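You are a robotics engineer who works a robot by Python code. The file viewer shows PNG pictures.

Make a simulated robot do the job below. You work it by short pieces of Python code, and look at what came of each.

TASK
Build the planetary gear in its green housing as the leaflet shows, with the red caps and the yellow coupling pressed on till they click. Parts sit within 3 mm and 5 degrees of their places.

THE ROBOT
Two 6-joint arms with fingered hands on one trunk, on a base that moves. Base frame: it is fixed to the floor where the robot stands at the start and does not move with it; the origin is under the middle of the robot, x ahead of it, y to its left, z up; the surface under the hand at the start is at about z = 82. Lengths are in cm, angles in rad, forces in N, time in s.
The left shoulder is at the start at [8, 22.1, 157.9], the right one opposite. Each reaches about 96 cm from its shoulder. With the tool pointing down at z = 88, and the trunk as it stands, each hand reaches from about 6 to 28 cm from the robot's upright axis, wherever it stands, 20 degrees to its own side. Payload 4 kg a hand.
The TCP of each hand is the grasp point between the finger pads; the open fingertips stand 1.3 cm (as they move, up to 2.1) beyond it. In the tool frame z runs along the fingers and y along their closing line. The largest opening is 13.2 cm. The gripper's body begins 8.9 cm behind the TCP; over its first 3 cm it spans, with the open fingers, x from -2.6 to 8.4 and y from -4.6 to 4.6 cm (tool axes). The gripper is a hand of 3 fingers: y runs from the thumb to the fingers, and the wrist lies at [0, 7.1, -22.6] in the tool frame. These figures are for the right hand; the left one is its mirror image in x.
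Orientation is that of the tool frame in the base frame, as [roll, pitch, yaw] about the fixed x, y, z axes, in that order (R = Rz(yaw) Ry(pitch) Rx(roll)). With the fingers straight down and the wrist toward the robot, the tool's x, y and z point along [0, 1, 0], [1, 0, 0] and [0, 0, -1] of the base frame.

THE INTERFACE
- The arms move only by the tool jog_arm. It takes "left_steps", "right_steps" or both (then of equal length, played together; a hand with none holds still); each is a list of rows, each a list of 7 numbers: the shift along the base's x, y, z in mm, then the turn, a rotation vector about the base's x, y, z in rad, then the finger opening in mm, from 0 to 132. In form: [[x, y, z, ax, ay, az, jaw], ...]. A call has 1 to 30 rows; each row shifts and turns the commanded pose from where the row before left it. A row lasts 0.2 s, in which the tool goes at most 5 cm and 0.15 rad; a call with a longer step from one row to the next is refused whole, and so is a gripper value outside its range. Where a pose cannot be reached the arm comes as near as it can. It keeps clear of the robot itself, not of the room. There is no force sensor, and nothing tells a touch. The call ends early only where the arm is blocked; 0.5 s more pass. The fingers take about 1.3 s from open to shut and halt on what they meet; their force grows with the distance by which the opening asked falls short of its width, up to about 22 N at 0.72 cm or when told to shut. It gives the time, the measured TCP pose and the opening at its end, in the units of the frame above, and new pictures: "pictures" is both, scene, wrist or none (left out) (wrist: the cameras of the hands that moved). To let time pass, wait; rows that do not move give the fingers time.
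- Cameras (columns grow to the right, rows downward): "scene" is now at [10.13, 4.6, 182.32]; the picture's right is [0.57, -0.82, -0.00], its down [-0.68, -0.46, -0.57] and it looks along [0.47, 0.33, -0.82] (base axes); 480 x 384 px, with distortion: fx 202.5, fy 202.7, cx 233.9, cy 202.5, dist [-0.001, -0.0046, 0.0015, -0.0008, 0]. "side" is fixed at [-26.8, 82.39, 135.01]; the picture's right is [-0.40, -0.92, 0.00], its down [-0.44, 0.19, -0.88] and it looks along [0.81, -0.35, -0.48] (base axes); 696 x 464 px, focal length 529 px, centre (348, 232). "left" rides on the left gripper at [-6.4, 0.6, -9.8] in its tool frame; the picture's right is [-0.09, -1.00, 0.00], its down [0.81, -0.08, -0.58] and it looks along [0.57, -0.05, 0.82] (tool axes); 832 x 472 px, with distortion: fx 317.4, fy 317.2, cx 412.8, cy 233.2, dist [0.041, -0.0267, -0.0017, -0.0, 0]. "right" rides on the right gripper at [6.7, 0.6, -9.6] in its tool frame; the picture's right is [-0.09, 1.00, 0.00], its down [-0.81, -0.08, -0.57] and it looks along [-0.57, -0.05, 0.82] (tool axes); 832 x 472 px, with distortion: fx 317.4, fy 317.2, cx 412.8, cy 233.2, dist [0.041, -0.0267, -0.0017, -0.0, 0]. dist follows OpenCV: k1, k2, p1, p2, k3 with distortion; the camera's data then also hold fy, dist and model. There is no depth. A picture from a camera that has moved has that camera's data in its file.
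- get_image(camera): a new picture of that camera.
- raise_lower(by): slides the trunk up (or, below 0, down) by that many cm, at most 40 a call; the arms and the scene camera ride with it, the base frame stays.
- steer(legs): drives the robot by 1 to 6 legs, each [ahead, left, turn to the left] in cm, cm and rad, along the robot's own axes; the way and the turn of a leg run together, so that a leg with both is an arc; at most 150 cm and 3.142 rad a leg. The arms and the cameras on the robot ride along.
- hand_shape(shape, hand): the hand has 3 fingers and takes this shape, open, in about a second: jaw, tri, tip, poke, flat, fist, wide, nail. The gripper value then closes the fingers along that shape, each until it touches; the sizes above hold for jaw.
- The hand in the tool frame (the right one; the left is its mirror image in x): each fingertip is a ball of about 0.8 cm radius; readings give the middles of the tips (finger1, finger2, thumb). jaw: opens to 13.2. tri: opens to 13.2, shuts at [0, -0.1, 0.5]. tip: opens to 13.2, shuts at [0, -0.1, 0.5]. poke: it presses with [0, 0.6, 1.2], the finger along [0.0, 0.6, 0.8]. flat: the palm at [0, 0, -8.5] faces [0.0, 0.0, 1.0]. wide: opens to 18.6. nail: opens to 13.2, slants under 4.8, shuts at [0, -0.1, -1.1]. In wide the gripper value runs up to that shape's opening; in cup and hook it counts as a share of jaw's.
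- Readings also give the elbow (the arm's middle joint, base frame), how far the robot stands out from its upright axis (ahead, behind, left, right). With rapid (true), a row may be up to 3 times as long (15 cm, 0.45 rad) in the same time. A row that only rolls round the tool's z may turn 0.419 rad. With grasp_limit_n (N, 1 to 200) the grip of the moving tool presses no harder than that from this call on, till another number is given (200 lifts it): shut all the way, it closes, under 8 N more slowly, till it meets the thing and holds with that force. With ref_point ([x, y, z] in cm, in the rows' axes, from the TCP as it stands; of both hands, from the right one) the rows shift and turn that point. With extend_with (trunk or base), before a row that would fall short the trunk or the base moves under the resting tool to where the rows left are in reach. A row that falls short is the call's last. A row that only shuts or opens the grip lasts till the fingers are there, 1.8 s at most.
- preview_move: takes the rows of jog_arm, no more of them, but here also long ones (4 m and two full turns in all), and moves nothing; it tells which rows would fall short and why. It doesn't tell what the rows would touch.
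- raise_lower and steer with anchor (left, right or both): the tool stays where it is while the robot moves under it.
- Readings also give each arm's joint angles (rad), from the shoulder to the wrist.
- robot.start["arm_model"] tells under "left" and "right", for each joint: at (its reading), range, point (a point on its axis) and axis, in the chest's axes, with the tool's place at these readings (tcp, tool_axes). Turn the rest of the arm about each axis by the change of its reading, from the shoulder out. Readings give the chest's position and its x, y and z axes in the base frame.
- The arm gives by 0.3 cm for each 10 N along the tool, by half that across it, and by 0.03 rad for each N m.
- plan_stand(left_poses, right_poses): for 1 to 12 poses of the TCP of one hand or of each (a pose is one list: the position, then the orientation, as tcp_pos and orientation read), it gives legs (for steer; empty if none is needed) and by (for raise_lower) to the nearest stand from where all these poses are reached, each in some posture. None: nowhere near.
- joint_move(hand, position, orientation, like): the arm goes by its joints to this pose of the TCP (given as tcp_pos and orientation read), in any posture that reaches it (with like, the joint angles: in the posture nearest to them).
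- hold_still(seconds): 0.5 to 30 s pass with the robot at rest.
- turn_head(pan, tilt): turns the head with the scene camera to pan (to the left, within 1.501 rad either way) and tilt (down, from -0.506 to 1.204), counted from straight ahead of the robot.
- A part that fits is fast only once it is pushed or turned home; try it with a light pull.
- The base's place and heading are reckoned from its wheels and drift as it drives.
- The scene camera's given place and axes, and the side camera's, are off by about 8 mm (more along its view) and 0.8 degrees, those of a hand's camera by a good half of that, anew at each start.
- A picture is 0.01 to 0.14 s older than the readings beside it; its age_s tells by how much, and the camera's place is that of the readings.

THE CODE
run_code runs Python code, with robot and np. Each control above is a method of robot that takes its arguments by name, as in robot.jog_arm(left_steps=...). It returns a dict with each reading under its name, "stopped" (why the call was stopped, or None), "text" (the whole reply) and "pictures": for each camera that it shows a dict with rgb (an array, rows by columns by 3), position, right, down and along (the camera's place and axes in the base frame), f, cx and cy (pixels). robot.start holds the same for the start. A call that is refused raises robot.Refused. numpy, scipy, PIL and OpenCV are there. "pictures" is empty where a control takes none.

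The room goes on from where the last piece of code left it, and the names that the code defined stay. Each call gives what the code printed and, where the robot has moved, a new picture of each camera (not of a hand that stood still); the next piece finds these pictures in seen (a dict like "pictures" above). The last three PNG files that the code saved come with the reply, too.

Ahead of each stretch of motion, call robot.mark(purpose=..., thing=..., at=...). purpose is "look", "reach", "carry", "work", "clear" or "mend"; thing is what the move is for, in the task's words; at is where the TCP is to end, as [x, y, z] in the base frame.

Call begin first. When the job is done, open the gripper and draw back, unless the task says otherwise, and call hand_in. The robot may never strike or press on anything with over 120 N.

Request:
begin()

```text
The code runs in /workdir/runs/start0.
time: 0.0
left_tcp_pos: [72.81, 22.17, 106.33]
left_orientation: [2.643, 0.001, 1.57]
left_width: 13.18
left_shape: jaw
left_fingertips: [[-1.21, 7.37, 0.46], [1.16, 7.42, 0.56], [0.03, -7.48, 0.42]]
left_joint angles: [0.0, 0.637, 0.0, 1.035, 0.0, -1.868, 0.0]
left_elbow: [33.68, 22.2, 129.93]
right_tcp_pos: [58.9, 8.86, 106.14]
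right_orientation: [-3.139, 0.002, 1.571]
right_width: 13.18
right_shape: jaw
right_fingertips: [[1.18, 7.41, 0.53], [-1.25, 7.42, 0.49], [0.03, -7.54, 0.4]]
right_joint angles: [-0.492, 0.916, 0.0, 0.496, 0.344, -2.023, 0.545]
right_elbow: [36.36, -7.08, 138.19]
trunk travel left (down, up): [-83.2, 0.8]
robot x, y, heading: [-0.02, 0.25, -0.001]
stands out: [80.7, 29.0, 29.4, 31.6]
chest position: [0.5, 0.21, 158.01]
chest axes: [[1.0, 0.0, -0.0037], [0.0, 1.0, -0.0009], [0.0037, 0.0009, 1.0]]
head pan, tilt: [0.6, 0.956]
at 0 s; pictures: scene, right, left, side
```

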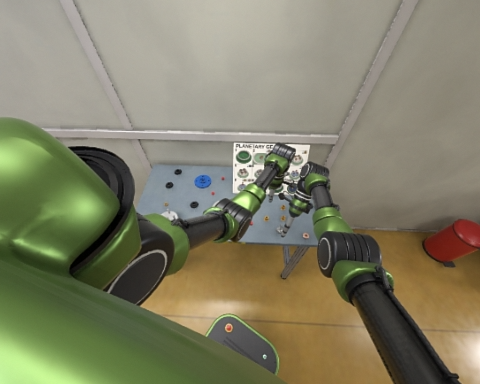

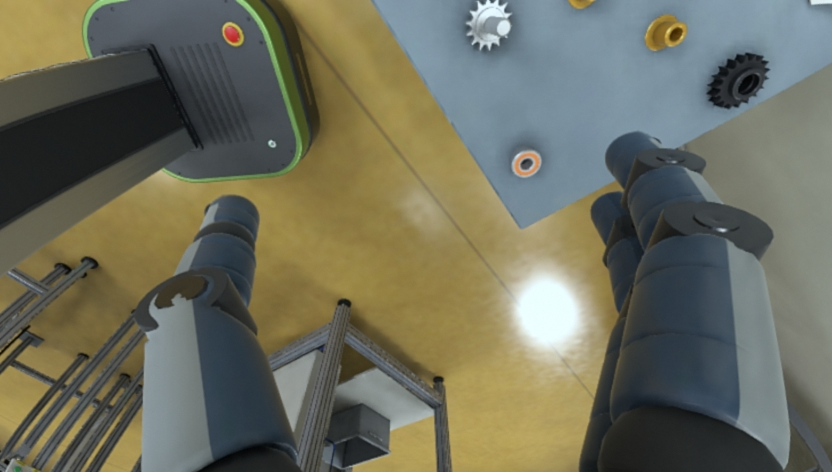

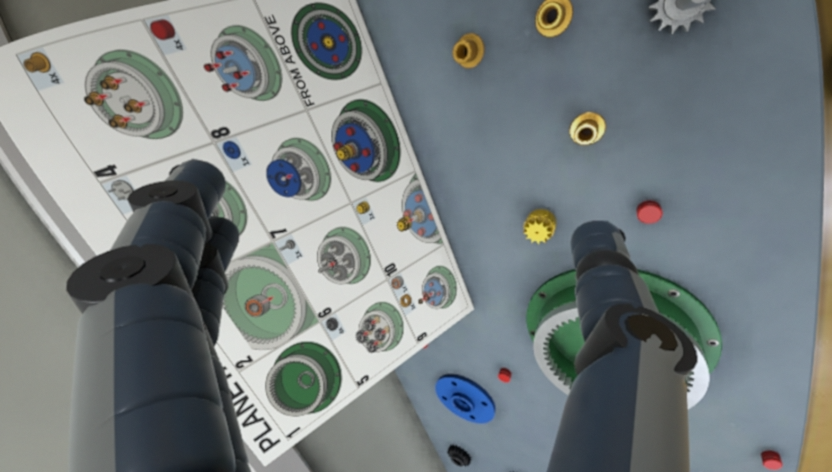

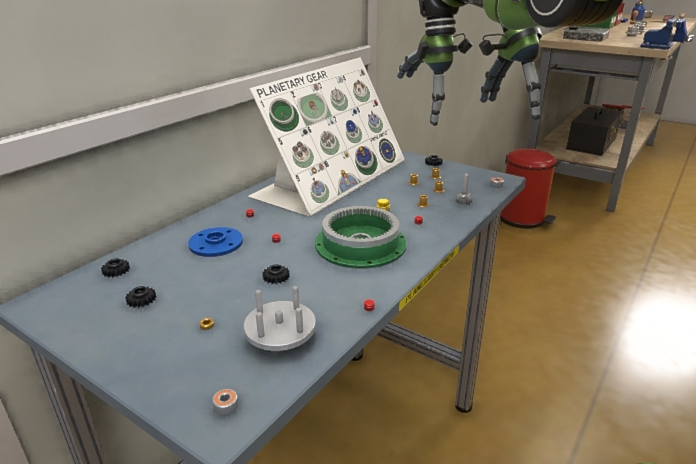

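```python
import cv2, json
from PIL import Image
print(robot.start.keys())
print(robot.start['text'] if 'text' in robot.start else '')
print(robot.start['arm_model'])
P=robot.start['pictures']
for k,v in P.items():
    print(k,{a:(b if a!='rgb' else b.shape) for a,b in v.items()})
def save(img,name,box=None,s=1):
    if isinstance(img,dict): img=img['rgb']
    if box: img=img[box[1]:box[3],box[0]:box[2]]
    img=cv2.resize(np.ascontiguousarray(img),None,fx=s,fy=s,interpolation=cv2.INTER_CUBIC)
    Image.fromarray(img).save(name)
save(np.rot90(P['left']['rgb'][:, :500],-1).copy(),'a.png',s=3)
save(P['side'],'b.png',(230,40,430,230),6)
save(P['side'],'c.png',(80,140,540,440),3)
```

```text
dict_keys(['stopped', 'text', 'time', 'left_tcp_pos', 'left_orientation', 'left_width', 'left_shape', 'left_fingertips', 'left_joint angles', 'left_elbow', 'right_tcp_pos', 'right_orientation', 'right_width', 'right_shape', 'right_fingertips', 'right_joint angles', 'right_elbow', 'trunk travel left (down, up)', 'robot x, y, heading', 'stands out', 'chest position', 'chest axes', 'head pan, tilt', 'pictures', 'arm_model'])
time: 0.0
left_tcp_pos: [72.81, 22.17, 106.33]
left_orientation: [2.643, 0.001, 1.57]
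left_width: 13.18
left_shape: jaw
left_fingertips: [[-1.21, 7.37, 0.46], [1.16, 7.42, 0.56], [0.03, -7.48, 0.42]]
left_joint angles: [0.0, 0.637, 0.0, 1.035, 0.0, -1.868, 0.0]
left_elbow: [33.68, 22.2, 129.93]
right_tcp_pos: [58.9, 8.86, 106.14]
right_orientation: [-3.139, 0.002, 1.571]
right_width: 13.18
right_shape: jaw
right_fingertips: [[1.18, 7.41, 0.53], [-1.25, 7.42, 0.49], [0.03, -7.54, 0.4]]
right_joint angles: [-0.492, 0.916, 0.0, 0.496, 0.344, -2.023, 0.545]
right_elbow: [36.36, -7.08, 138.19]
trunk travel left (down, up): [-83.2, 0.8]
robot x, y, heading: [-0.02, 0.25, -0.001]
stands out: [80.7, 29.0, 29.4, 31.6]
chest position: [0.5, 0.21, 158.01]
chest axes: [[1.0, 0.0, -0.0037], [0.0, 1.0, -0.0009], [0.0037, 0.0009, 1.0]]
head pan, tilt: [0.6, 0.956]
{'left': {'at': [0.0, 0.63757, 0.0, 1.03428, 0.0, -1.86733, 0.0], 'range': [[-1.8675, 1.8675], [-1.15192, 2.16421], [0.0, 0.0], [0.03491, 2.56563], [-2.86234, 2.86234], [-2.00713, 2.00713], [-3.00197, 3.00197]], 'point': [[7.38, 21.93, 10.42], [7.42, 21.94, 0.06], [14.15, 21.95, -8.95], [32.9, 21.96, -27.72], [44.18, 21.97, -30.35], [67.31, 21.96, -27.92], [65.97, 21.97, -34.79]], 'axis': [[-0.0037, -0.0009, 1.0], [0.0, -1.0, -0.0009], [0.0, 0.0, 0.0], [0.0, -1.0, -0.0009], [-0.9945, 0.0001, -0.1045], [0.0, -1.0, -0.001], [0.1907, -0.0009, 0.9817]], 'slides': [False, False, False, False, False, False, False], 'tcp': [72.06, 21.99, -51.08], 'tool_axes': [[0.0, 1.0, 0.001], [0.8745, -0.0005, 0.4849], [0.4849, 0.0009, -0.8745]]}, 'right': {'at': [-0.49218, 0.91665, 0.0, 0.4955, 0.34313, -2.02266, 0.54507], 'range': [[-1.8675, 1.8675], [-1.15192, 2.16421], [0.0, 0.0], [0.03491, 2.56563], [-2.86234, 2.86234], [-2.00713, 2.00713], [-3.00197, 3.00197]], 'point': [[7.38, -22.24, 10.38], [7.42, -22.23, 0.02], [15.32, -18.0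, -6.79], [35.76, -7.06, -19.67], [44.77, -2.23, -25.11], [65.02, 8.62, -28.7], [60.56, 8.63, -34.09]], 'axis': [[0.0037, 0.0009, -1.0], [0.4725, -0.8813, 0.0009], [0.0, 0.0, 0.0], [0.4725, -0.8813, 0.0009], [0.8708, 0.4667, -0.1545], [0.3993, -0.8548, -0.3315], [-0.6382, 0.0004, -0.7699]], 'slides': [False, False, False, False, False, False, False], 'tcp': [58.09, 8.64, -51.3], 'tool_axes': [[-0.0002, 1.0, 0.0006], [1.0, 0.0001, 0.006], [0.006, 0.0006, -1.0]]}}
scene {'position': array([ 10.13,   4.6 , 182.32]), 'right': array([ 0.5654, -0.8248, -0.0013]), 'down': array([-0.676 , -0.4625, -0.5737]), 'along': array([ 0.4726,  0.3253, -0.8191]), 'f': 202.5, 'cx': 233.9, 'cy': 202.5, 'fy': 202.7, 'dist': array([-0.001 , -0.0046,  0.0015, -0.0008,  0.    ]), 'model': 'radial', 'age_s': 0.027, 'rgb': (384, 480, 3)}
right {'position': array([ 59.48,  15.55, 115.83]), 'right': array([ 0.9958, -0.0918, -0.0016]), 'down': array([-0.0741, -0.8144,  0.5756]), 'along': array([-0.0541, -0.573 , -0.8178]), 'f': 317.4, 'cx': 412.8, 'cy': 233.2, 'fy': 317.2, 'dist': array([ 0.041 , -0.0267, -0.0017, -0.    ,  0.    ]), 'model': 'radial', 'age_s': 0.037, 'rgb': (472, 832, 3)}
left {'position': array([ 68.83,  15.78, 115.12]), 'right': array([-0.8751, -0.0921, -0.4752]), 'down': array([-0.3403,  0.8151,  0.4687]), 'along': array([ 0.3442,  0.5718, -0.7447]), 'f': 317.4, 'cx': 412.8, 'cy': 233.2, 'fy': 317.2, 'dist': array([ 0.041 , -0.0267, -0.0017, -0.    ,  0.    ]), 'model': 'radial', 'age_s': 0.047, 'rgb': (472, 832, 3)}
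side {'position': array([-26.8 ,  82.39, 135.01]), 'right': array([-0.4017, -0.9158,  0.    ]), 'down': array([-0.4353,  0.191 , -0.8798]), 'along': array([ 0.8057, -0.3534, -0.4754]), 'f': 528.9, 'cx': 348.0, 'cy': 232.0, 'age_s': 0.026, 'rgb': (464, 696, 3)}
at 0 s; pictures: a.png, b.png, c.png
```

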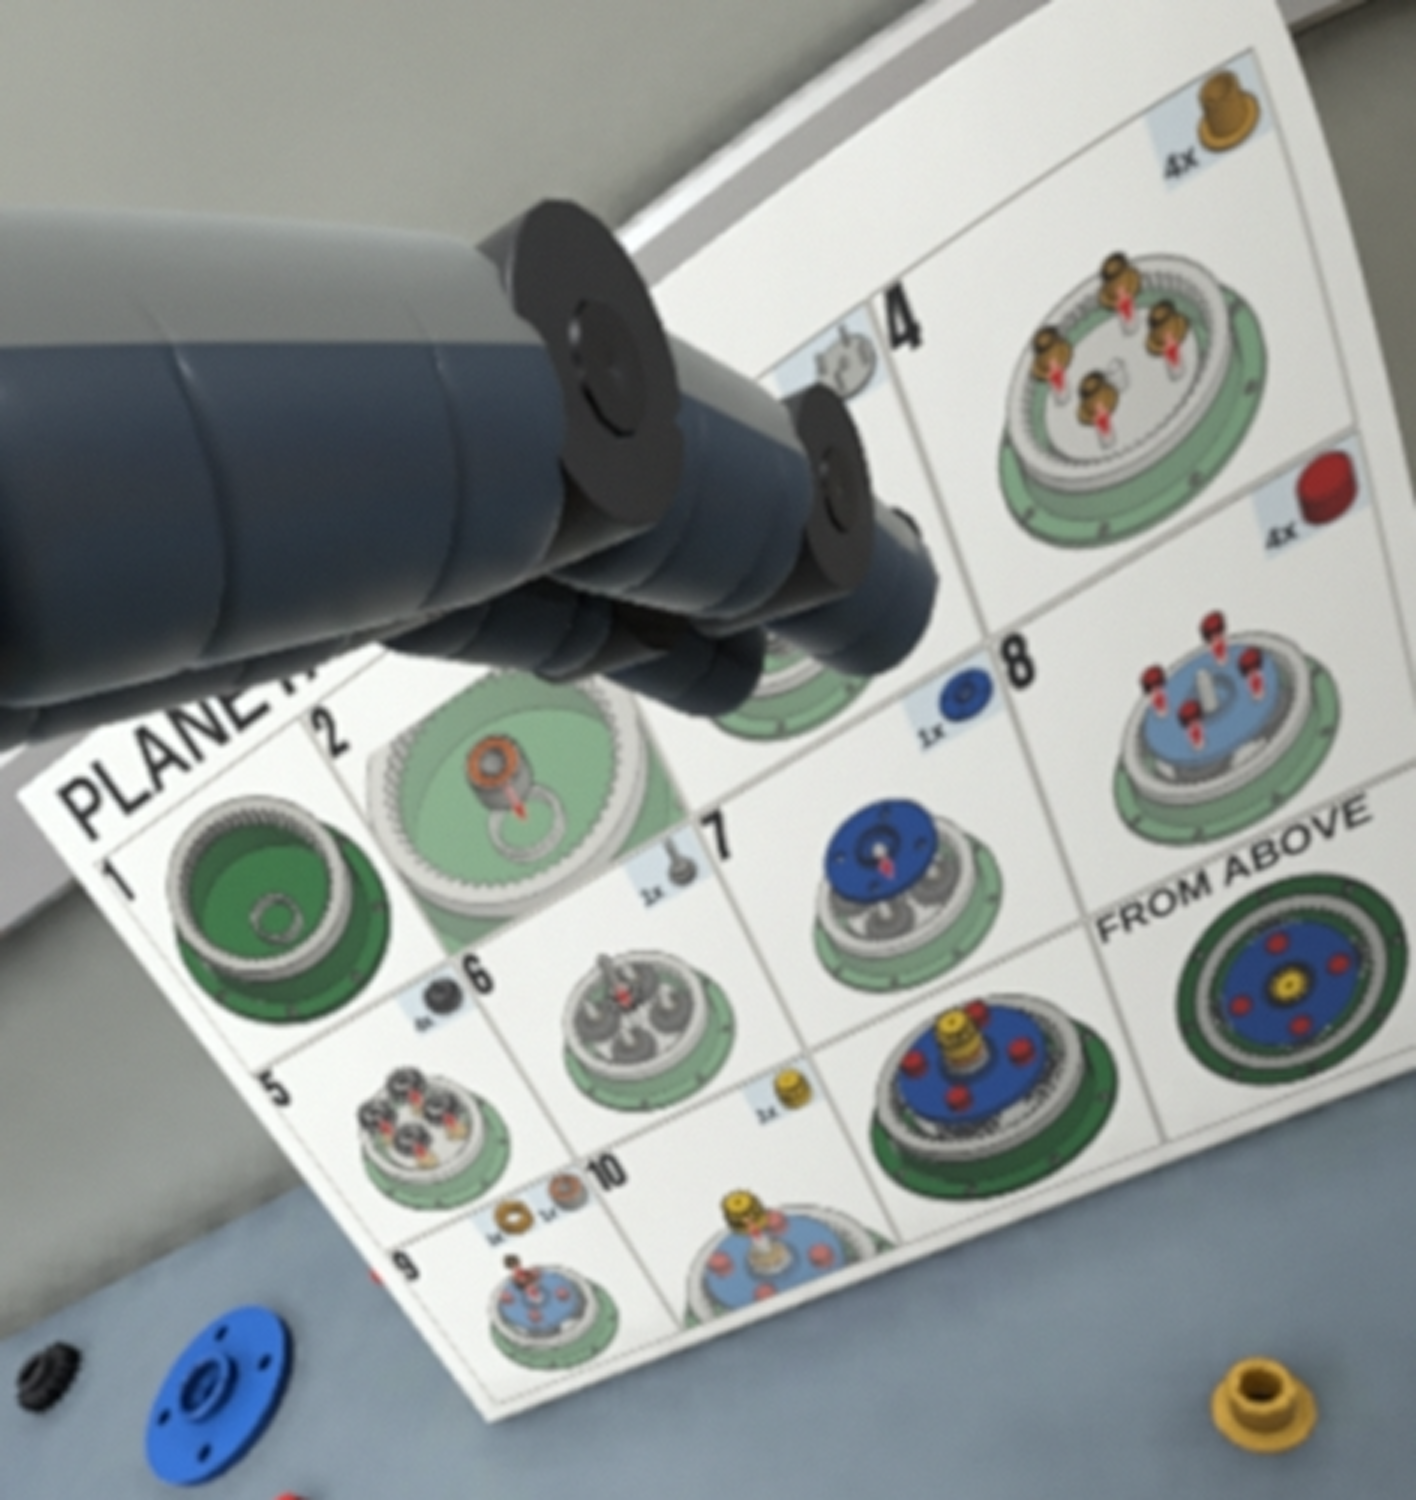

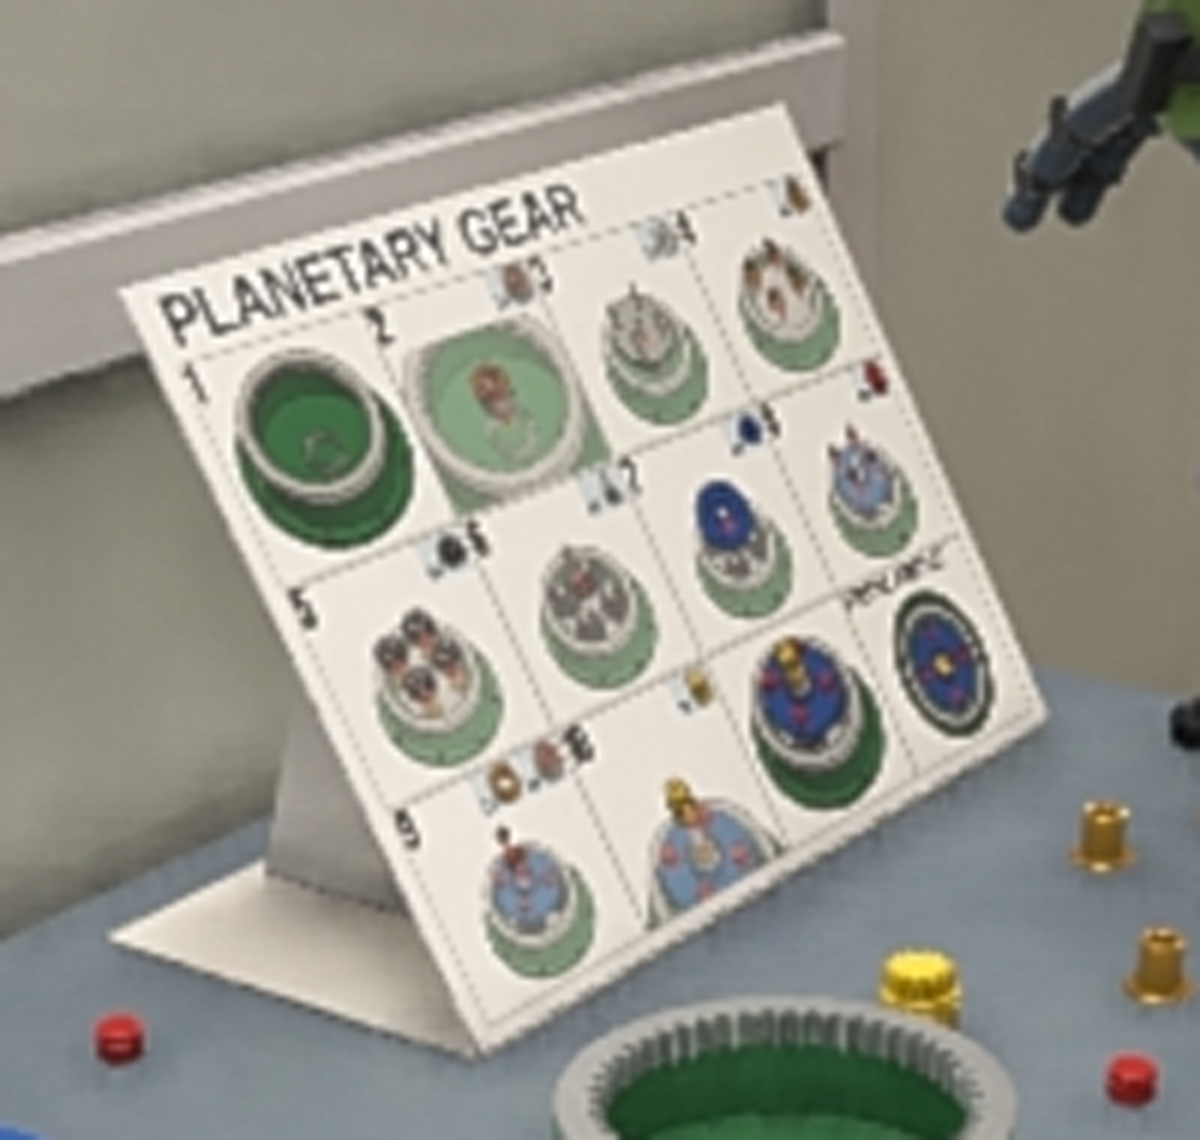

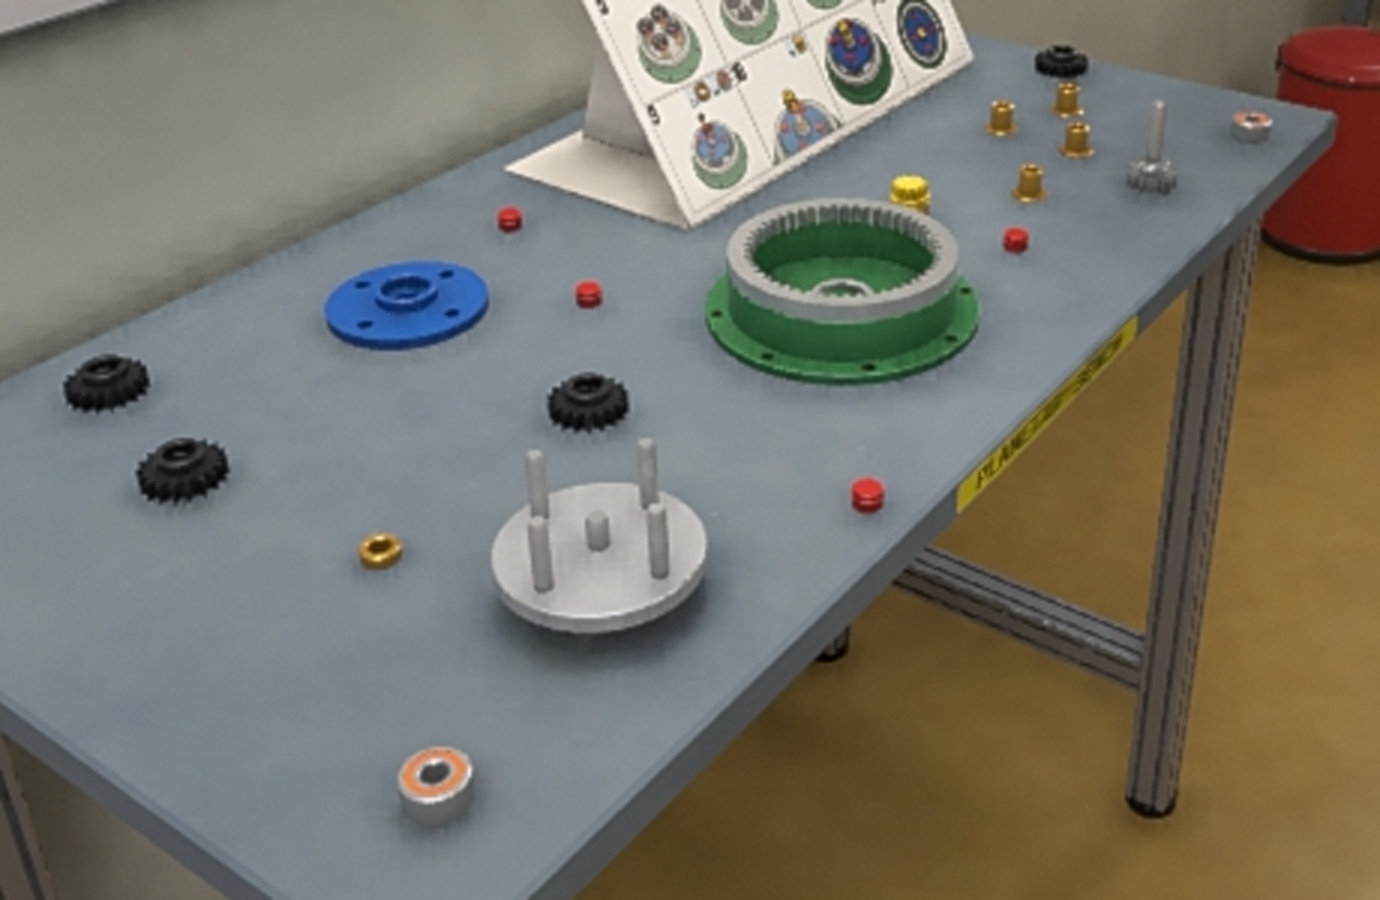

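```python
from scipy.spatial.transform import Rotation as Rot
from scipy.optimize import least_squares
np.set_printoptions(precision=2,suppress=True,linewidth=160)
def Kof(c):
    return np.array([[c['f'],0,c['cx']],[0,c.get('fy',c['f']),c['cy']],[0,0,1.]]), np.array(c.get('dist',np.zeros(5)),float)
def Rof(c): return np.array([c['right'],c['down'],c['along']],float)
def ray(c,uv):
    K,D=Kof(c)
    n=cv2.undistortPointsIter(np.array(uv,float).reshape(-1,1,2),K,D,None,None,(3,50,1e-9)).reshape(-1,2)
    d=np.c_[n,np.ones(len(n))]@Rof(c)
    return d/np.linalg.norm(d,axis=1)[:,None]
def onz(c,uv,z):
    d=ray(c,uv); p=np.array(c['position'])
    r=p+d*((z-p[2])/d[:,2])[:,None]
    return r[0] if np.ndim(uv)==1 else r
def proj(c,X):
    K,D=Kof(c); Xc=(np.array(X,float).reshape(-1,3)-c['position'])@Rof(c).T
    u=cv2.projectPoints(Xc,np.zeros(3),np.zeros(3),K,D)[0].reshape(-1,2)
    return u[0] if np.ndim(X)==1 else u
def tri(obs):
    A=np.zeros((3,3));b=np.zeros(3)
    for c,uv in obs:
        d=ray(c,uv)[0];M=np.eye(3)-np.outer(d,d);A+=M;b+=M@c['position']
    X=np.linalg.solve(A,b)
    return X,[proj(c,X)-np.array(uv) for c,uv in obs]
S=P['side']
parts={'bearL':(225,398),'spacer':(206.5,323),'carrier':(279.5,325),'g1':(141,295),'g2':(115.5,266),'g3':(276,272),'cover':(215.5,241),'capA':(250,212),'capB':(276,237),'capC':(369.5,303),'capD':(418.5,219),'housing':(361,245),'coup':(383.5,203),'b1':(423,205),'b2':(439,190),'b3':(414,183),'b4':(436,177),'sun':(464,198),'bearR':(497,181),'g4':(434,160)}
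for k,v in parts.items(): print(k,onz(S,v,83))
for uv in [(524,177),(255,440),(0,305),(410,152)]: print(onz(S,uv,82))
print(tri([(S,(497.3,180)),(P['right'],(526,164))]))
print(tri([(S,(418.5,218)),(P['left'],(649,211))]))
print(tri([(S,(383.5,202)),(P['left'],(538,230))]))
print(tri([(S,(466,174)),(P['right'],(503,28))]))
save(P['scene'],'a.png',(120,130,340,270),6)
save(P['left'],'b.png',(400,0,832,472),3)
save(P['right'],'c.png',(400,0,832,240),3)
```

```text
bearL [25.97 76.82 83.  ]
spacer [42.76 76.12 83.  ]
carrier [37.68 65.78 83.  ]
g1 [54.87 84.88 83.  ]
g2 [66.5 88.4 83. ]
g3 [52.61 61.82 83.  ]
cover [68.54 69.59 83.  ]
capA [78.67 59.93 83.  ]
capB [65.27 57.99 83.  ]
capC [37.25 50.41 83.  ]
capD [60.64 27.36 83.  ]
housing [55.36 43.55 83.  ]
coup [70.92 30.6  83.  ]
b1 [66.34 22.83 83.  ]
b2 [72.1  14.91 83.  ]
b3 [78.29 18.3  83.  ]
b4 [79.43 11.18 83.  ]
sun [65.78 12.04 83.  ]
bearR [71.01 -1.48 83.  ]
g4 [90.15  5.13 83.  ]
[ 72.24 -11.23  82.  ]
[18.71 74.82 82.  ]
[ 62.9  106.86  82.  ]
[100.87   6.57  82.  ]
(array([69.71,  0.49, 84.06]), [array([-2.9 ,  0.19]), array([-4.22,  5.59])])
(array([60.79, 27.93, 83.45]), [array([-2.55, -0.65]), array([ 7.07, -3.68])])
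(array([68.65, 32.36, 84.84]), [array([-2.12, -1.11]), array([ 4.83, -3.07])])
(array([65.16, 13.37, 89.6 ]), [array([-2.28, -0.41]), array([-5.35,  7.38])])
at 0 s; pictures: a.png, b.png, c.png
```

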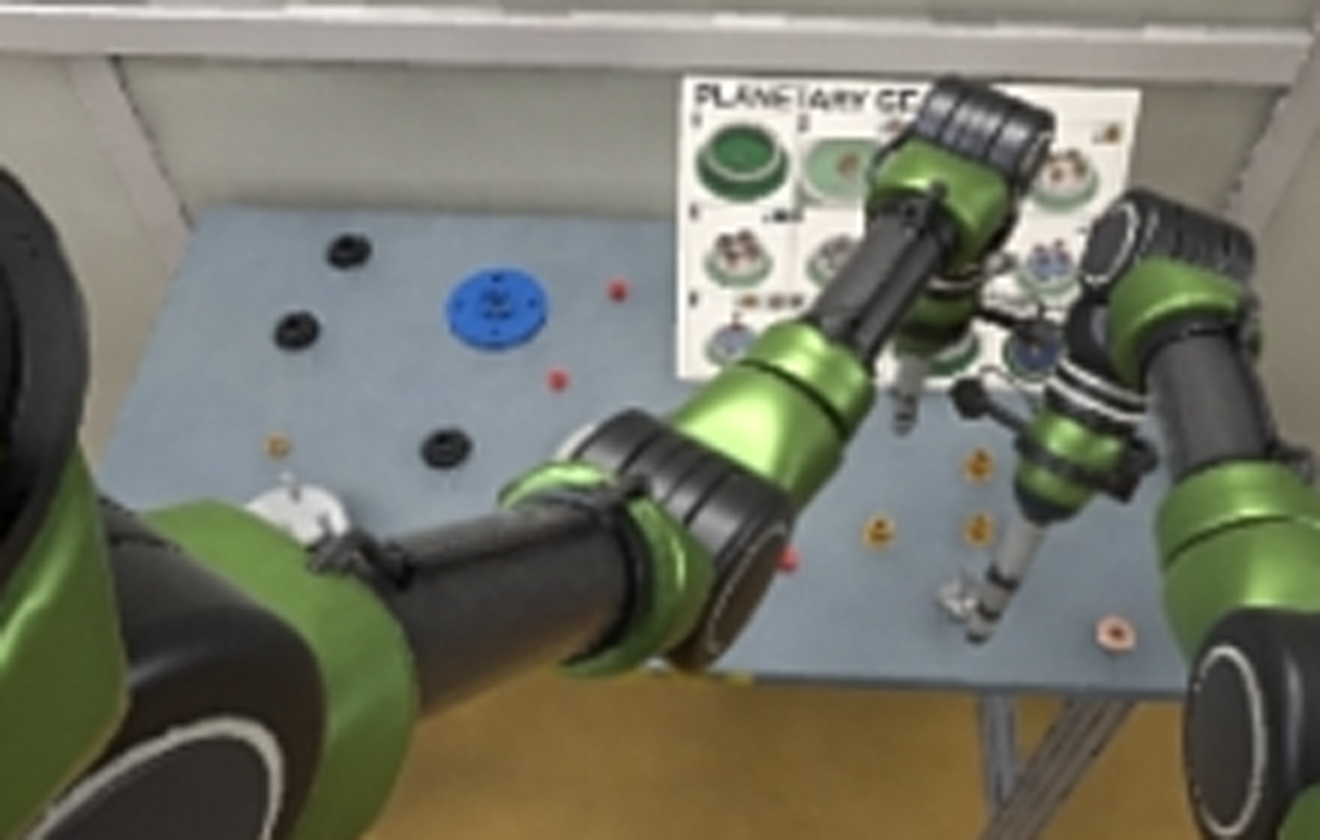

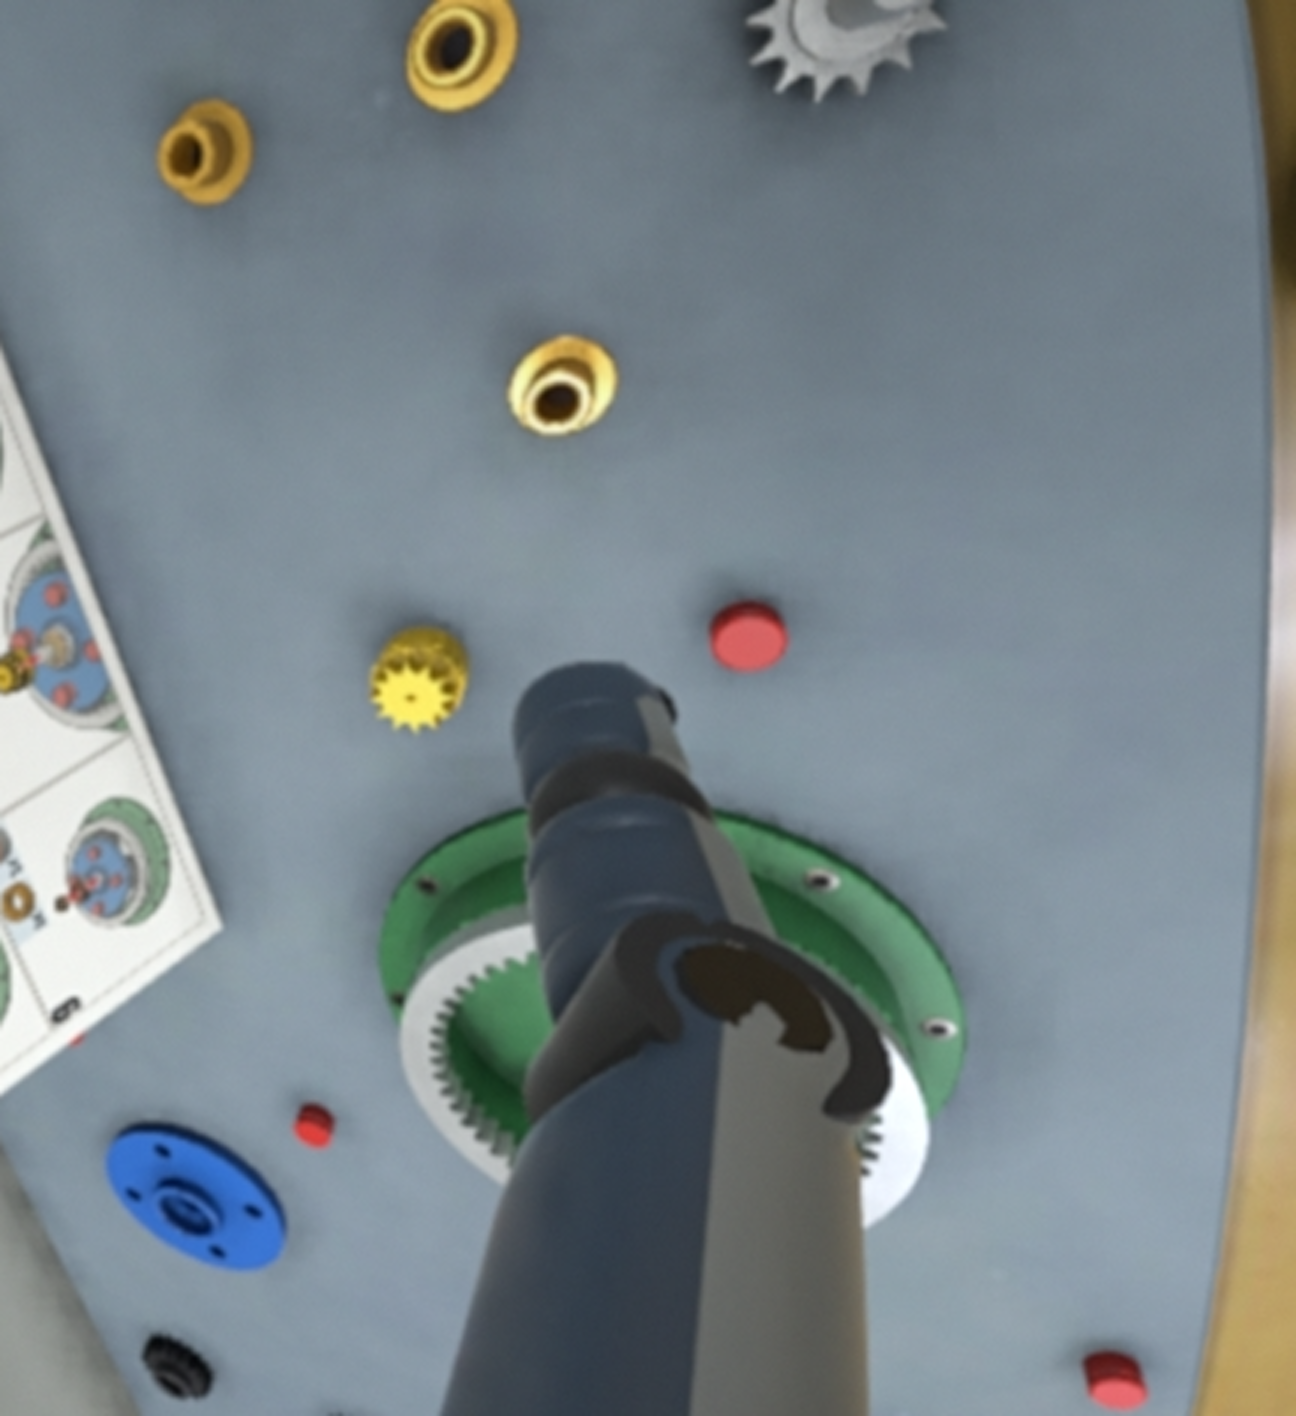

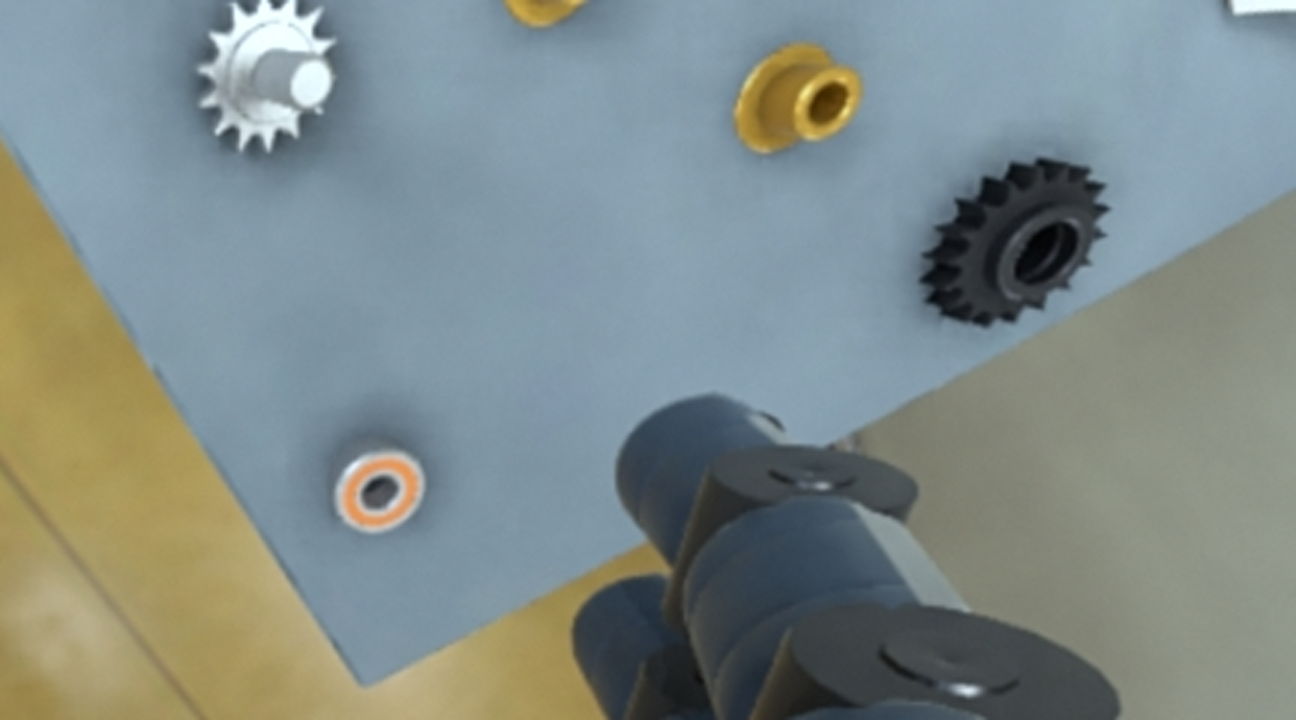

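```python
AM=robot.start['arm_model']
JI=[0,1,3,4,5,6]
def fk(h,q):
    m=AM[h]; R=np.eye(3); t=np.zeros(3); pts=[]
    for i in JI:
        a=np.array(m['axis'][i]);a=a/np.linalg.norm(a);p=np.array(m['point'][i])
        pts.append(R@p+t)
        Ri=Rot.from_rotvec(a*(q[i]-m['at'][i])).as_matrix()
        t=R@(p-Ri@p)+t; R=R@Ri
    T=np.array(m['tool_axes']).T
    U,_,V=np.linalg.svd(T);T=U@V
    return R@np.array(m['tcp'])+t,R@T,pts
def ik(h,p,Rt,q0):
    m=AM[h];lo=np.array(m['range'])[JI,0];hi=np.array(m['range'])[JI,1]
    def f(x):
        q=np.zeros(7);q[JI]=x;pp,RR,_=fk(h,q)
        return np.r_[pp-p,20*Rot.from_matrix(RR@Rt.T).as_rotvec()]
    s=least_squares(f,np.clip(np.array(q0)[JI],lo+1e-3,hi-1e-3),bounds=(lo,hi),max_nfev=40)
    q=np.zeros(7);q[JI]=s.x
    return q,np.linalg.norm(s.fun),np.min(np.minimum(s.x-lo,hi-s.x))
def Rdown(psi):
    # tool y points along azimuth psi, z down
    y=np.array([np.cos(psi),np.sin(psi),0]);z=np.array([0,0,-1.]);return np.array([np.cross(y,z),y,z]).T
TH=0.557
U=np.array([np.cos(TH),np.sin(TH),0]);V=np.array([-np.sin(TH),np.cos(TH),0])
uvp={k:np.array([onz(S,v,83.5)@U,onz(S,v,83.5)@V]) for k,v in parts.items()}
for k,v in uvp.items(): print(k,v)
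import time
t0=time.time()
for (bu,bv,cz) in [(28,5,128),(28,5,138),(33,5,133)]:
  print('stand',bu,bv,cz)
  for h,names,sg in [('left',['housing','bearL','carrier','g2','cover','capA','capC'],1),('right',['housing','g4','bearR','coup'],-1)]:
    for n in names:
        out=[]
        for psi in [-90,-45,0,45,90,135,170]:
            p=np.array([uvp[n][0]-bu,uvp[n][1]-bv,(88 if n=='housing' else 83.5)-cz])
            q,e,mg=ik(h,p,Rdown(np.radians(psi*sg)),[0,0.5,0,1.0,0,-1.6,np.radians(psi)])
            out.append('%5.2f'%mg if e<0.05 else '  -- ')
        print(h,'%8s'%n,' '.join(out))
print(time.time()-t0)
```

```text
bearL [62.25 51.79]
spacer [76.   42.42]
carrier [66.32 36.38]
g1 [90.77 43.44]
g2 [102.39  40.31]
g3 [76.8  25.24]
cover [94.25 23.42]
capA [97.71 10.  ]
capB [85.43 15.39]
capC [57.91 23.68]
capD [65.5  -7.94]
housing [69.54  8.43]
coup [ 75.85 -10.6 ]
b1 [ 67.93 -14.74]
b2 [ 68.62 -24.4 ]
b3 [ 75.6 -24.8]
b4 [ 72.83 -31.38]
sun [ 61.81 -23.51]
bearR [ 59.12 -37.61]
g4 [ 78.67 -42.08]
stand 28 5 128
left  housing   --    --    --    --   0.09  0.12   -- 
left    bearL  0.31   --    --    --    --    --   0.26
left  carrier  0.04   --    --    --    --   0.16  0.20
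left       g2  0.50   --    --    --    --   0.65  0.30
left    cover  0.12   --    --    --   0.18  0.56   -- 
left     capA  0.18   --    --   0.15  0.40  0.44   -- 
left     capC   --    --    --    --    --   0.01   -- 
right  housing   --    --    --    --   0.18   --    -- 
right       g4  0.29   --    --    --    --   0.16  0.45
right    bearR  0.22   --    --    --    --    --   0.22
right     coup   --    --    --    --   0.02  0.42   -- 
stand 28 5 138
left  housing   --    --    --    --   0.32  0.19   -- 
left    bearL  0.57  0.08   --    --    --   0.13  0.51
left  carrier  0.28   --    --    --    --   0.40  0.43
left       g2   --    --    --    --    --   0.18  0.42
left    cover  0.33  0.15   --   0.14  0.39  0.74  0.01
left     capA   --    --    --    --   0.57  0.56   -- 
left     capC   --    --    --    --   0.16  0.27   -- 
right  housing   --    --    --    --   0.42  0.02   -- 
right       g4  0.51  0.07   --    --    --   0.36  0.67
right    bearR  0.45  0.04   --    --    --   0.13  0.46
right     coup  0.04   --    --    --   0.23  0.59   -- 
stand 33 5 133
left  housing   --    --    --    --   0.22  0.09   -- 
left    bearL  0.35  0.02   --    --    --    --   0.32
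left  carrier  0.18   --    --    --    --   0.24  0.21
left       g2  0.45   --    --    --   0.29  0.63  0.33
left    cover  0.13   --    --    --   0.20  0.61   -- 
left     capA  0.13   --    --   0.05  0.41  0.43   -- 
left     capC   --    --    --    --   0.05  0.06   -- 
right  housing   --    --    --    --   0.32   --    -- 
right       g4  0.39   --    --    --    --   0.18  0.52
right    bearR  0.24   --    --    --    --    --   0.27
right     coup   --    --    --    --   0.11  0.41   -- 
4.40405797958374
at 0 s; pictures: none, as the robot has not moved
```

```python
def _n(a): a=np.array(a,float);return a/np.linalg.norm(a)
def rv(a,t): return Rot.from_rotvec(_n(a)*t).as_matrix()
def sang(a,b,ax):
    ax=_n(ax);a=a-ax*(a@ax);b=b-ax*(b@ax);return np.arctan2(np.cross(a,b)@ax,a@b)
def wrap(a): return (a+np.pi)%(2*np.pi)-np.pi
def aik(h,p,Rt):
    m=AM[h];pt=np.array(m['point']);ax=np.array(m['axis']);at=np.array(m['at'])
    T=np.array(m['tool_axes']).T;U_,_,V_=np.linalg.svd(T);T=U_@V_
    Sx,E,W0=pt[1],pt[3],pt[5]
    W=p+Rt@(T.T@(W0-np.array(m['tcp'])))
    L1=np.linalg.norm(E-Sx);L2=np.linalg.norm(W0-E);d=np.linalg.norm(W-Sx)
    if d>L1+L2-0.05: return []
    d1=sang(W0-Sx,W-Sx,ax[0]);R1=rv(ax[0],d1)
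    b0=sang(E-Sx,W0-E,ax[3]); b=np.arccos((d*d-L1*L1-L2*L2)/(2*L1*L2)); d4=b-b0
    W1=E+rv(ax[3],d4)@(W0-E)
    d2=sang(W1-Sx,R1.T@(W-Sx),ax[1])
    R3=R1@rv(ax[1],d2)@rv(ax[3],d4)
    Rw=R3.T@Rt@T.T
    a5,a6,a7=_n(ax[4]),_n(ax[5]),_n(ax[6])
    tgt=Rw@a7; g0=sang(a5,a7,a6); g=np.arccos(np.clip(tgt@a5,-1,1))
    out=[]
    for s in (np.sign(g0),-np.sign(g0)):
        d6=s*g-g0
        d5=sang(rv(a6,d6)@a7,tgt,a5)
        R7=(rv(a5,d5)@rv(a6,d6)).T@Rw
        d7=Rot.from_matrix(R7).as_rotvec()@a7
        q=wrap(at+np.array([d1,d2,0,d4,d5,d6,d7]))
        rg=np.array(m['range'])
        mg=np.minimum(q-rg[:,0],rg[:,1]-q)[JI].min()
        out.append((q,mg))
    return out
for h in ('left','right'):
    print(aik(h,np.array(AM[h]['tcp']),np.array(AM[h]['tool_axes']).T))
psis=[-135,-110,-90,-70,-45,0,45,70,90,110,135,160]
for (bu,bv,cz) in [(28,5,138),(32,5,144),(34,5,150)]:
  print('stand',bu,bv,cz, psis)
  for h,names,sg in [('left',['housing','bearL','carrier','spacer','g1','g2','g3','cover','capA','capC'],1),('right',['housing','g4','bearR','coup','sun','b1','b4'],-1)]:
    for n in names:
        out=[]
        for psi in psis:
            p=np.array([uvp[n][0]-bu,uvp[n][1]-bv,(90 if n=='housing' else 83.5)-cz])
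            r=aik(h,p,Rdown(np.radians(psi*sg)))
            out.append('%5.2f'%r[0][1] if r else '  -- ')
        print('%5s %8s'%(h,n),' '.join(out))
```

```text
[(array([-0.  ,  0.64,  0.  ,  1.03, -0.  , -1.87,  0.  ]), np.float64(0.13986711762419612)), (array([-0.  ,  0.64,  0.  ,  1.03, -3.14,  1.87, -3.14]), np.float64(-0.2790986796706427))]
[(array([-0.49,  0.92,  0.  ,  0.5 ,  0.34, -2.02,  0.55]), np.float64(-0.01554932605317294)), (array([-0.49,  0.92,  0.  ,  0.5 , -2.8 ,  2.02, -2.6 ]), np.float64(-0.015464094353973223))]
stand 28 5 138 [-135, -110, -90, -70, -45, 0, 45, 70, 90, 110, 135, 160]
 left  housing  0.15 -0.11 -0.30 -0.47 -0.63 -0.57 -0.18  0.07  0.27  0.46  0.17  0.03
 left    bearL -0.09  0.45  0.57  0.36  0.08 -0.33 -0.50 -0.43 -0.30 -0.12  0.13  0.40
 left  carrier  0.43  0.48  0.28  0.06 -0.19 -0.50 -0.45 -0.27 -0.09  0.12  0.40  0.45
 left   spacer  0.37  0.57  0.37  0.16 -0.08 -0.39 -0.38 -0.22 -0.05  0.14  0.40  0.65
 left       g1  0.48  0.67  0.49  0.31  0.13   --   0.04  0.09  0.20  0.37  0.60  0.64
 left       g2  0.63   --    --    --    --    --    --    --    --    --    --   0.65
 left       g3  0.58  0.32  0.11 -0.09 -0.29 -0.46 -0.26 -0.04  0.16  0.37  0.63  0.24
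 left    cover  0.73  0.51  0.33  0.20  0.15   --   0.14  0.24  0.39  0.57  0.74  0.23
 left     capA  0.75  0.34   --    --    --    --    --    --   0.57  0.80  0.56 -0.02
 left     capC  0.30  0.19 -0.03 -0.22 -0.41 -0.52 -0.29 -0.06  0.16  0.32  0.27  0.20
right  housing  0.09 -0.16 -0.34 -0.50 -0.61 -0.47 -0.07  0.18  0.38  0.46  0.01  0.18
right       g4  0.18  0.67  0.51  0.31  0.07 -0.25 -0.30 -0.20 -0.06  0.12  0.36  0.61
right    bearR -0.04  0.41  0.45  0.32  0.04 -0.37 -0.53 -0.45 -0.31 -0.13  0.13  0.41
right     coup  0.51  0.24  0.04 -0.15 -0.34 -0.45 -0.21  0.02  0.23  0.44  0.59  0.10
right      sun  0.34  0.38  0.22  0.00 -0.24 -0.52 -0.44 -0.26 -0.07  0.14  0.39  0.34
right       b1  0.48  0.26  0.04 -0.16 -0.37 -0.53 -0.30 -0.07  0.13  0.36  0.46  0.23
right       b4  0.38  0.56  0.35  0.13 -0.11 -0.43 -0.42 -0.26 -0.08  0.12  0.38  0.64
stand 32 5 144 [-135, -110, -90, -70, -45, 0, 45, 70, 90, 110, 135, 160]
 left  housing  0.23 -0.03 -0.22 -0.38 -0.51 -0.42 -0.05  0.22  0.44  0.51  0.16  0.13
 left    bearL -0.07  0.43  0.66  0.54  0.25 -0.16 -0.35 -0.30 -0.20 -0.04  0.20  0.48
 left  carrier  0.53  0.57  0.43  0.20 -0.04 -0.33 -0.31 -0.16  0.01  0.22  0.51  0.55
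 left   spacer  0.40  0.73  0.50  0.29  0.04 -0.26 -0.26 -0.13  0.03  0.22  0.49  0.77
 left       g1  0.51  0.78  0.58  0.39  0.21  0.09  0.09  0.15  0.27  0.43  0.67  0.73
 left       g2  0.68  0.36   --    --    --    --    --    --    --    --   0.39  0.69
 left       g3  0.71  0.43  0.21  0.02 -0.18 -0.32 -0.14  0.07  0.27  0.49  0.74  0.30
 left    cover  0.82  0.58  0.40  0.26  0.17   --   0.18  0.31  0.46  0.65  0.80  0.27
 left     capA  0.76  0.42   --    --    --    --    --    --   0.63  0.83  0.59 -0.04
 left     capC  0.42  0.30  0.09 -0.09 -0.25 -0.33 -0.12  0.09  0.30  0.43  0.40  0.24
right  housing  0.16 -0.09 -0.27 -0.41 -0.49 -0.34  0.07  0.33  0.54  0.48 -0.04  0.30
right       g4  0.17  0.71  0.65  0.44  0.19 -0.13 -0.19 -0.10  0.02  0.19  0.44  0.70
right    bearR -0.10  0.51  0.55  0.51  0.22 -0.19 -0.36 -0.32 -0.21 -0.05  0.20  0.48
right     coup  0.63  0.34  0.13 -0.05 -0.23 -0.32 -0.09  0.14  0.35  0.58  0.67  0.11
right      sun  0.45  0.48  0.38  0.15 -0.08 -0.34 -0.29 -0.13  0.04  0.24  0.50  0.45
right       b1  0.57  0.38  0.16 -0.04 -0.23 -0.36 -0.16  0.05  0.26  0.50  0.55  0.29
right       b4  0.41  0.72  0.49  0.27  0.02 -0.29 -0.29 -0.15  0.01  0.20  0.48  0.72
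stand 34 5 150 [-135, -110, -90, -70, -45, 0, 45, 70, 90, 110, 135, 160]
 left  housing  0.34  0.07 -0.11 -0.25 -0.35 -0.26  0.10  0.36  0.60  0.63  0.16  0.22
 left    bearL  0.03  0.45  0.81  0.70  0.41  0.01 -0.17 -0.15 -0.06  0.08  0.30  0.58
 left  carrier  0.63  0.72  0.58  0.35  0.11 -0.16 -0.14 -0.02  0.14  0.33  0.62  0.71
 left   spacer  0.45  0.88  0.65  0.42  0.18 -0.09 -0.10  0.01  0.16  0.34  0.61  0.90
 left       g1  0.59  0.91  0.71  0.53  0.38   --    --   0.37  0.42  0.56  0.79  0.85
 left       g2  0.39   --    --    --    --    --    --    --    --    --    --   0.40
 left       g3  0.85  0.56  0.34  0.15 -0.03 -0.16  0.01  0.20  0.40  0.62  0.89  0.37
 left    cover  0.95  0.71  0.54  0.44   --    --    --   0.46  0.60  0.78  0.91  0.33
 left     capA  0.52   --    --    --    --    --    --    --    --   0.62  0.69 -0.04
 left     capC  0.54  0.40  0.21  0.06 -0.08 -0.14  0.04  0.23  0.43  0.55  0.47  0.30
right  housing  0.26  0.01 -0.15 -0.27 -0.33 -0.18  0.21  0.48  0.70  0.52 -0.08  0.41
right       g4  0.18  0.78  0.79  0.58  0.33  0.04 -0.02  0.05  0.16  0.31  0.55  0.82
right    bearR  0.01  0.53  0.71  0.68  0.39 -0.02 -0.19 -0.16 -0.07  0.07  0.29  0.58
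right     coup  0.75  0.46  0.26  0.08 -0.08 -0.15  0.06  0.27  0.48  0.71  0.77  0.14
right      sun  0.57  0.64  0.52  0.30  0.08 -0.16 -0.12  0.01  0.16  0.36  0.65  0.59
right       b1  0.72  0.50  0.28  0.10 -0.08 -0.19 -0.01  0.19  0.40  0.63  0.70  0.36
right       b4  0.46  0.87  0.64  0.41  0.16 -0.12 -0.13 -0.02  0.13  0.32  0.59  0.87
at 0 s; pictures: none, as the robot has not moved
```

```python
def uv_(X): X=np.array(X);return np.array([X@U,X@V,X[2]])
e,r=tri([(P['scene'],(229,328)),(P['right'],(233,34))]);print('estop',e,r)
for px in [(150,45),(200,148),(305,150),(265,5),(300,80),(230,178),(90,10)]: print(px,onz(P['right'],px,e[2]-2))
print('leaflet')
for a,b in [((309.5,215.5),(233,193)),((250.5,88),(233.5,143)),((360.5,57),(310,145))]:
    X,r=tri([(S,a),(P['scene'],b)]);print(uv_(X),r)
print(uv_(onz(S,(404,160),82)),uv_(onz(S,(248,196),82)),uv_(onz(S,(309.5,215.5),82)))
print('legs',uv_(onz(S,(464,408),0)),uv_(onz(S,(357,357),0)))
for h,sg in (('left',1),('right',-1)):
  for (bu,bv,cz) in [(33,6,148),(34,6,150),(35,6,152)]:
    print(h,bu,bv,cz)
    for n in (['housing','bearL','carrier','spacer','g1','g2','g3','cover','capA','capC'] if sg==1 else ['housing','g4','bearR','coup','sun','b1','b4','capD']):
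        out=[]
        for psi in [70,90,100,110,120,135,150,165]:
            p=np.array([uvp[n][0]-bu,uvp[n][1]-bv,(90 if n=='housing' else 83.5)-cz])
            r=aik(h,p,Rdown(np.radians(psi*sg)))
            out.append('%5.2f'%r[0][1] if r else '  -- ')
        print('   %8s'%(n),' '.join(out))
```

```text
estop [15.6  13.27 24.27] [array([-0.95, -0.58]), array([1.63, 3.31])]
(150, 45) [-7.33 13.59 22.27]
(200, 148) [ -7.41 -13.19  22.27]
(305, 150) [ 23.63 -16.41  22.27]
(265, 5) [24.5  18.88 22.27]
(300, 80) [27.91  2.45 22.27]
(230, 178) [ -2.68 -23.4   22.27]
(90, 10) [-18.22  22.4   22.27]
leaflet
[87.38  2.52 82.75] [array([-1.37, -1.12]), array([0.12, 0.62])]
[101.98   2.7  108.98] [array([-1.76, -1.83]), array([0.28, 0.92])]
[101.74 -39.28 109.22] [array([-1.56, -1.61]), array([0.2 , 1.08])]
[ 87.33 -40.98  82.  ] [106.46   1.72  82.  ] [87.73  1.62 82.  ]
legs [ 60.66 -42.32   0.  ] [103.71 -42.9    0.  ]
left 33 6 148
    housing  0.33  0.56  0.62  0.60  0.48  0.13 -0.04  0.32
      bearL -0.20 -0.10 -0.03  0.05  0.13  0.28  0.45  0.62
    carrier -0.05  0.12  0.21  0.32  0.43  0.61  0.66  0.64
     spacer -0.03  0.13  0.22  0.32  0.42  0.59  0.76  0.78
         g1  0.28  0.37  0.44  0.52  0.61  0.76  0.91  0.68
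         g2   --    --    --    --    --    --   0.40  0.57
         g3  0.17  0.37  0.48  0.60  0.71  0.84  0.55  0.16
      cover  0.42  0.57  0.66  0.75  0.85  0.85  0.53  0.14
       capA   --   0.34  0.54  0.66  0.74  0.64  0.24 -0.06
       capC  0.22  0.43  0.54  0.55  0.52  0.48  0.45 -0.09
left 34 6 150
    housing  0.38  0.61  0.66  0.64  0.48  0.13 -0.01  0.37
      bearL -0.15 -0.06  0.01  0.08  0.17  0.31  0.47  0.65
    carrier -0.00  0.16  0.25  0.35  0.46  0.64  0.72  0.69
     spacer  0.02  0.17  0.25  0.35  0.46  0.62  0.80  0.83
         g1  0.34  0.41  0.48  0.56  0.65  0.80  0.95  0.72
         g2   --    --    --    --    --    --    --   0.50
         g3  0.22  0.42  0.53  0.64  0.76  0.88  0.58  0.18
      cover  0.47  0.61  0.70  0.79  0.89  0.89  0.56  0.16
       capA   --    --   0.47  0.60  0.69  0.67  0.25 -0.05
       capC  0.26  0.47  0.57  0.54  0.51  0.47  0.44 -0.13
left 35 6 152
    housing  0.43  0.67  0.70  0.68  0.49  0.11  0.03  0.42
      bearL -0.09 -0.01  0.05  0.12  0.20  0.34  0.50  0.67
    carrier  0.04  0.20  0.29  0.39  0.50  0.67  0.74  0.70
     spacer  0.06  0.21  0.29  0.39  0.49  0.66  0.83  0.89
         g1  0.28  0.46  0.53  0.60  0.69  0.84  0.99  0.77
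         g2   --    --    --    --    --    --    --   0.39
         g3  0.26  0.46  0.57  0.68  0.80  0.93  0.61  0.20
      cover  0.50  0.65  0.74  0.83  0.93  0.93  0.59  0.17
       capA   --    --   0.35  0.53  0.63  0.71  0.27 -0.03
       capC  0.31  0.51  0.56  0.53  0.50  0.47  0.44 -0.10
right 33 6 148
    housing  0.41  0.63  0.68  0.53  0.32 -0.03  0.11  0.45
         g4  0.01  0.12  0.19  0.27  0.36  0.51  0.67  0.83
      bearR -0.21 -0.12 -0.05  0.02  0.11  0.25  0.42  0.60
       coup  0.21  0.42  0.53  0.65  0.77  0.77  0.44  0.03
        sun -0.06  0.10  0.19  0.30  0.41  0.59  0.59  0.57
         b1  0.13  0.33  0.44  0.56  0.69  0.66  0.64  0.24
         b4 -0.07  0.08  0.17  0.27  0.37  0.54  0.72  0.82
       capD  0.28  0.50  0.62  0.66  0.64  0.62  0.25 -0.03
right 34 6 150
    housing  0.46  0.69  0.72  0.54  0.32 -0.05  0.15  0.50
         g4  0.06  0.16  0.23  0.31  0.40  0.54  0.70  0.87
      bearR -0.16 -0.08 -0.01  0.06  0.14  0.28  0.44  0.62
       coup  0.26  0.46  0.58  0.70  0.81  0.80  0.46  0.04
        sun -0.01  0.14  0.23  0.33  0.44  0.62  0.63  0.59
         b1  0.17  0.37  0.48  0.60  0.73  0.71  0.69  0.27
         b4 -0.02  0.12  0.21  0.30  0.41  0.58  0.75  0.87
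       capD  0.33  0.55  0.68  0.71  0.69  0.67  0.25  0.01
right 35 6 152
    housing  0.52  0.75  0.76  0.55  0.32 -0.07  0.19  0.55
         g4  0.11  0.21  0.27  0.35  0.43  0.58  0.74  0.90
      bearR -0.11 -0.03  0.03  0.10  0.17  0.31  0.47  0.64
       coup  0.30  0.51  0.62  0.74  0.86  0.84  0.49  0.04
        sun  0.04  0.18  0.27  0.36  0.47  0.64  0.63  0.59
         b1  0.22  0.42  0.53  0.65  0.76  0.72  0.69  0.30
         b4  0.02  0.16  0.25  0.34  0.44  0.61  0.79  0.92
       capD  0.38  0.60  0.73  0.72  0.69  0.66  0.25  0.05
at 0 s; pictures: none, as the robot has not moved
```

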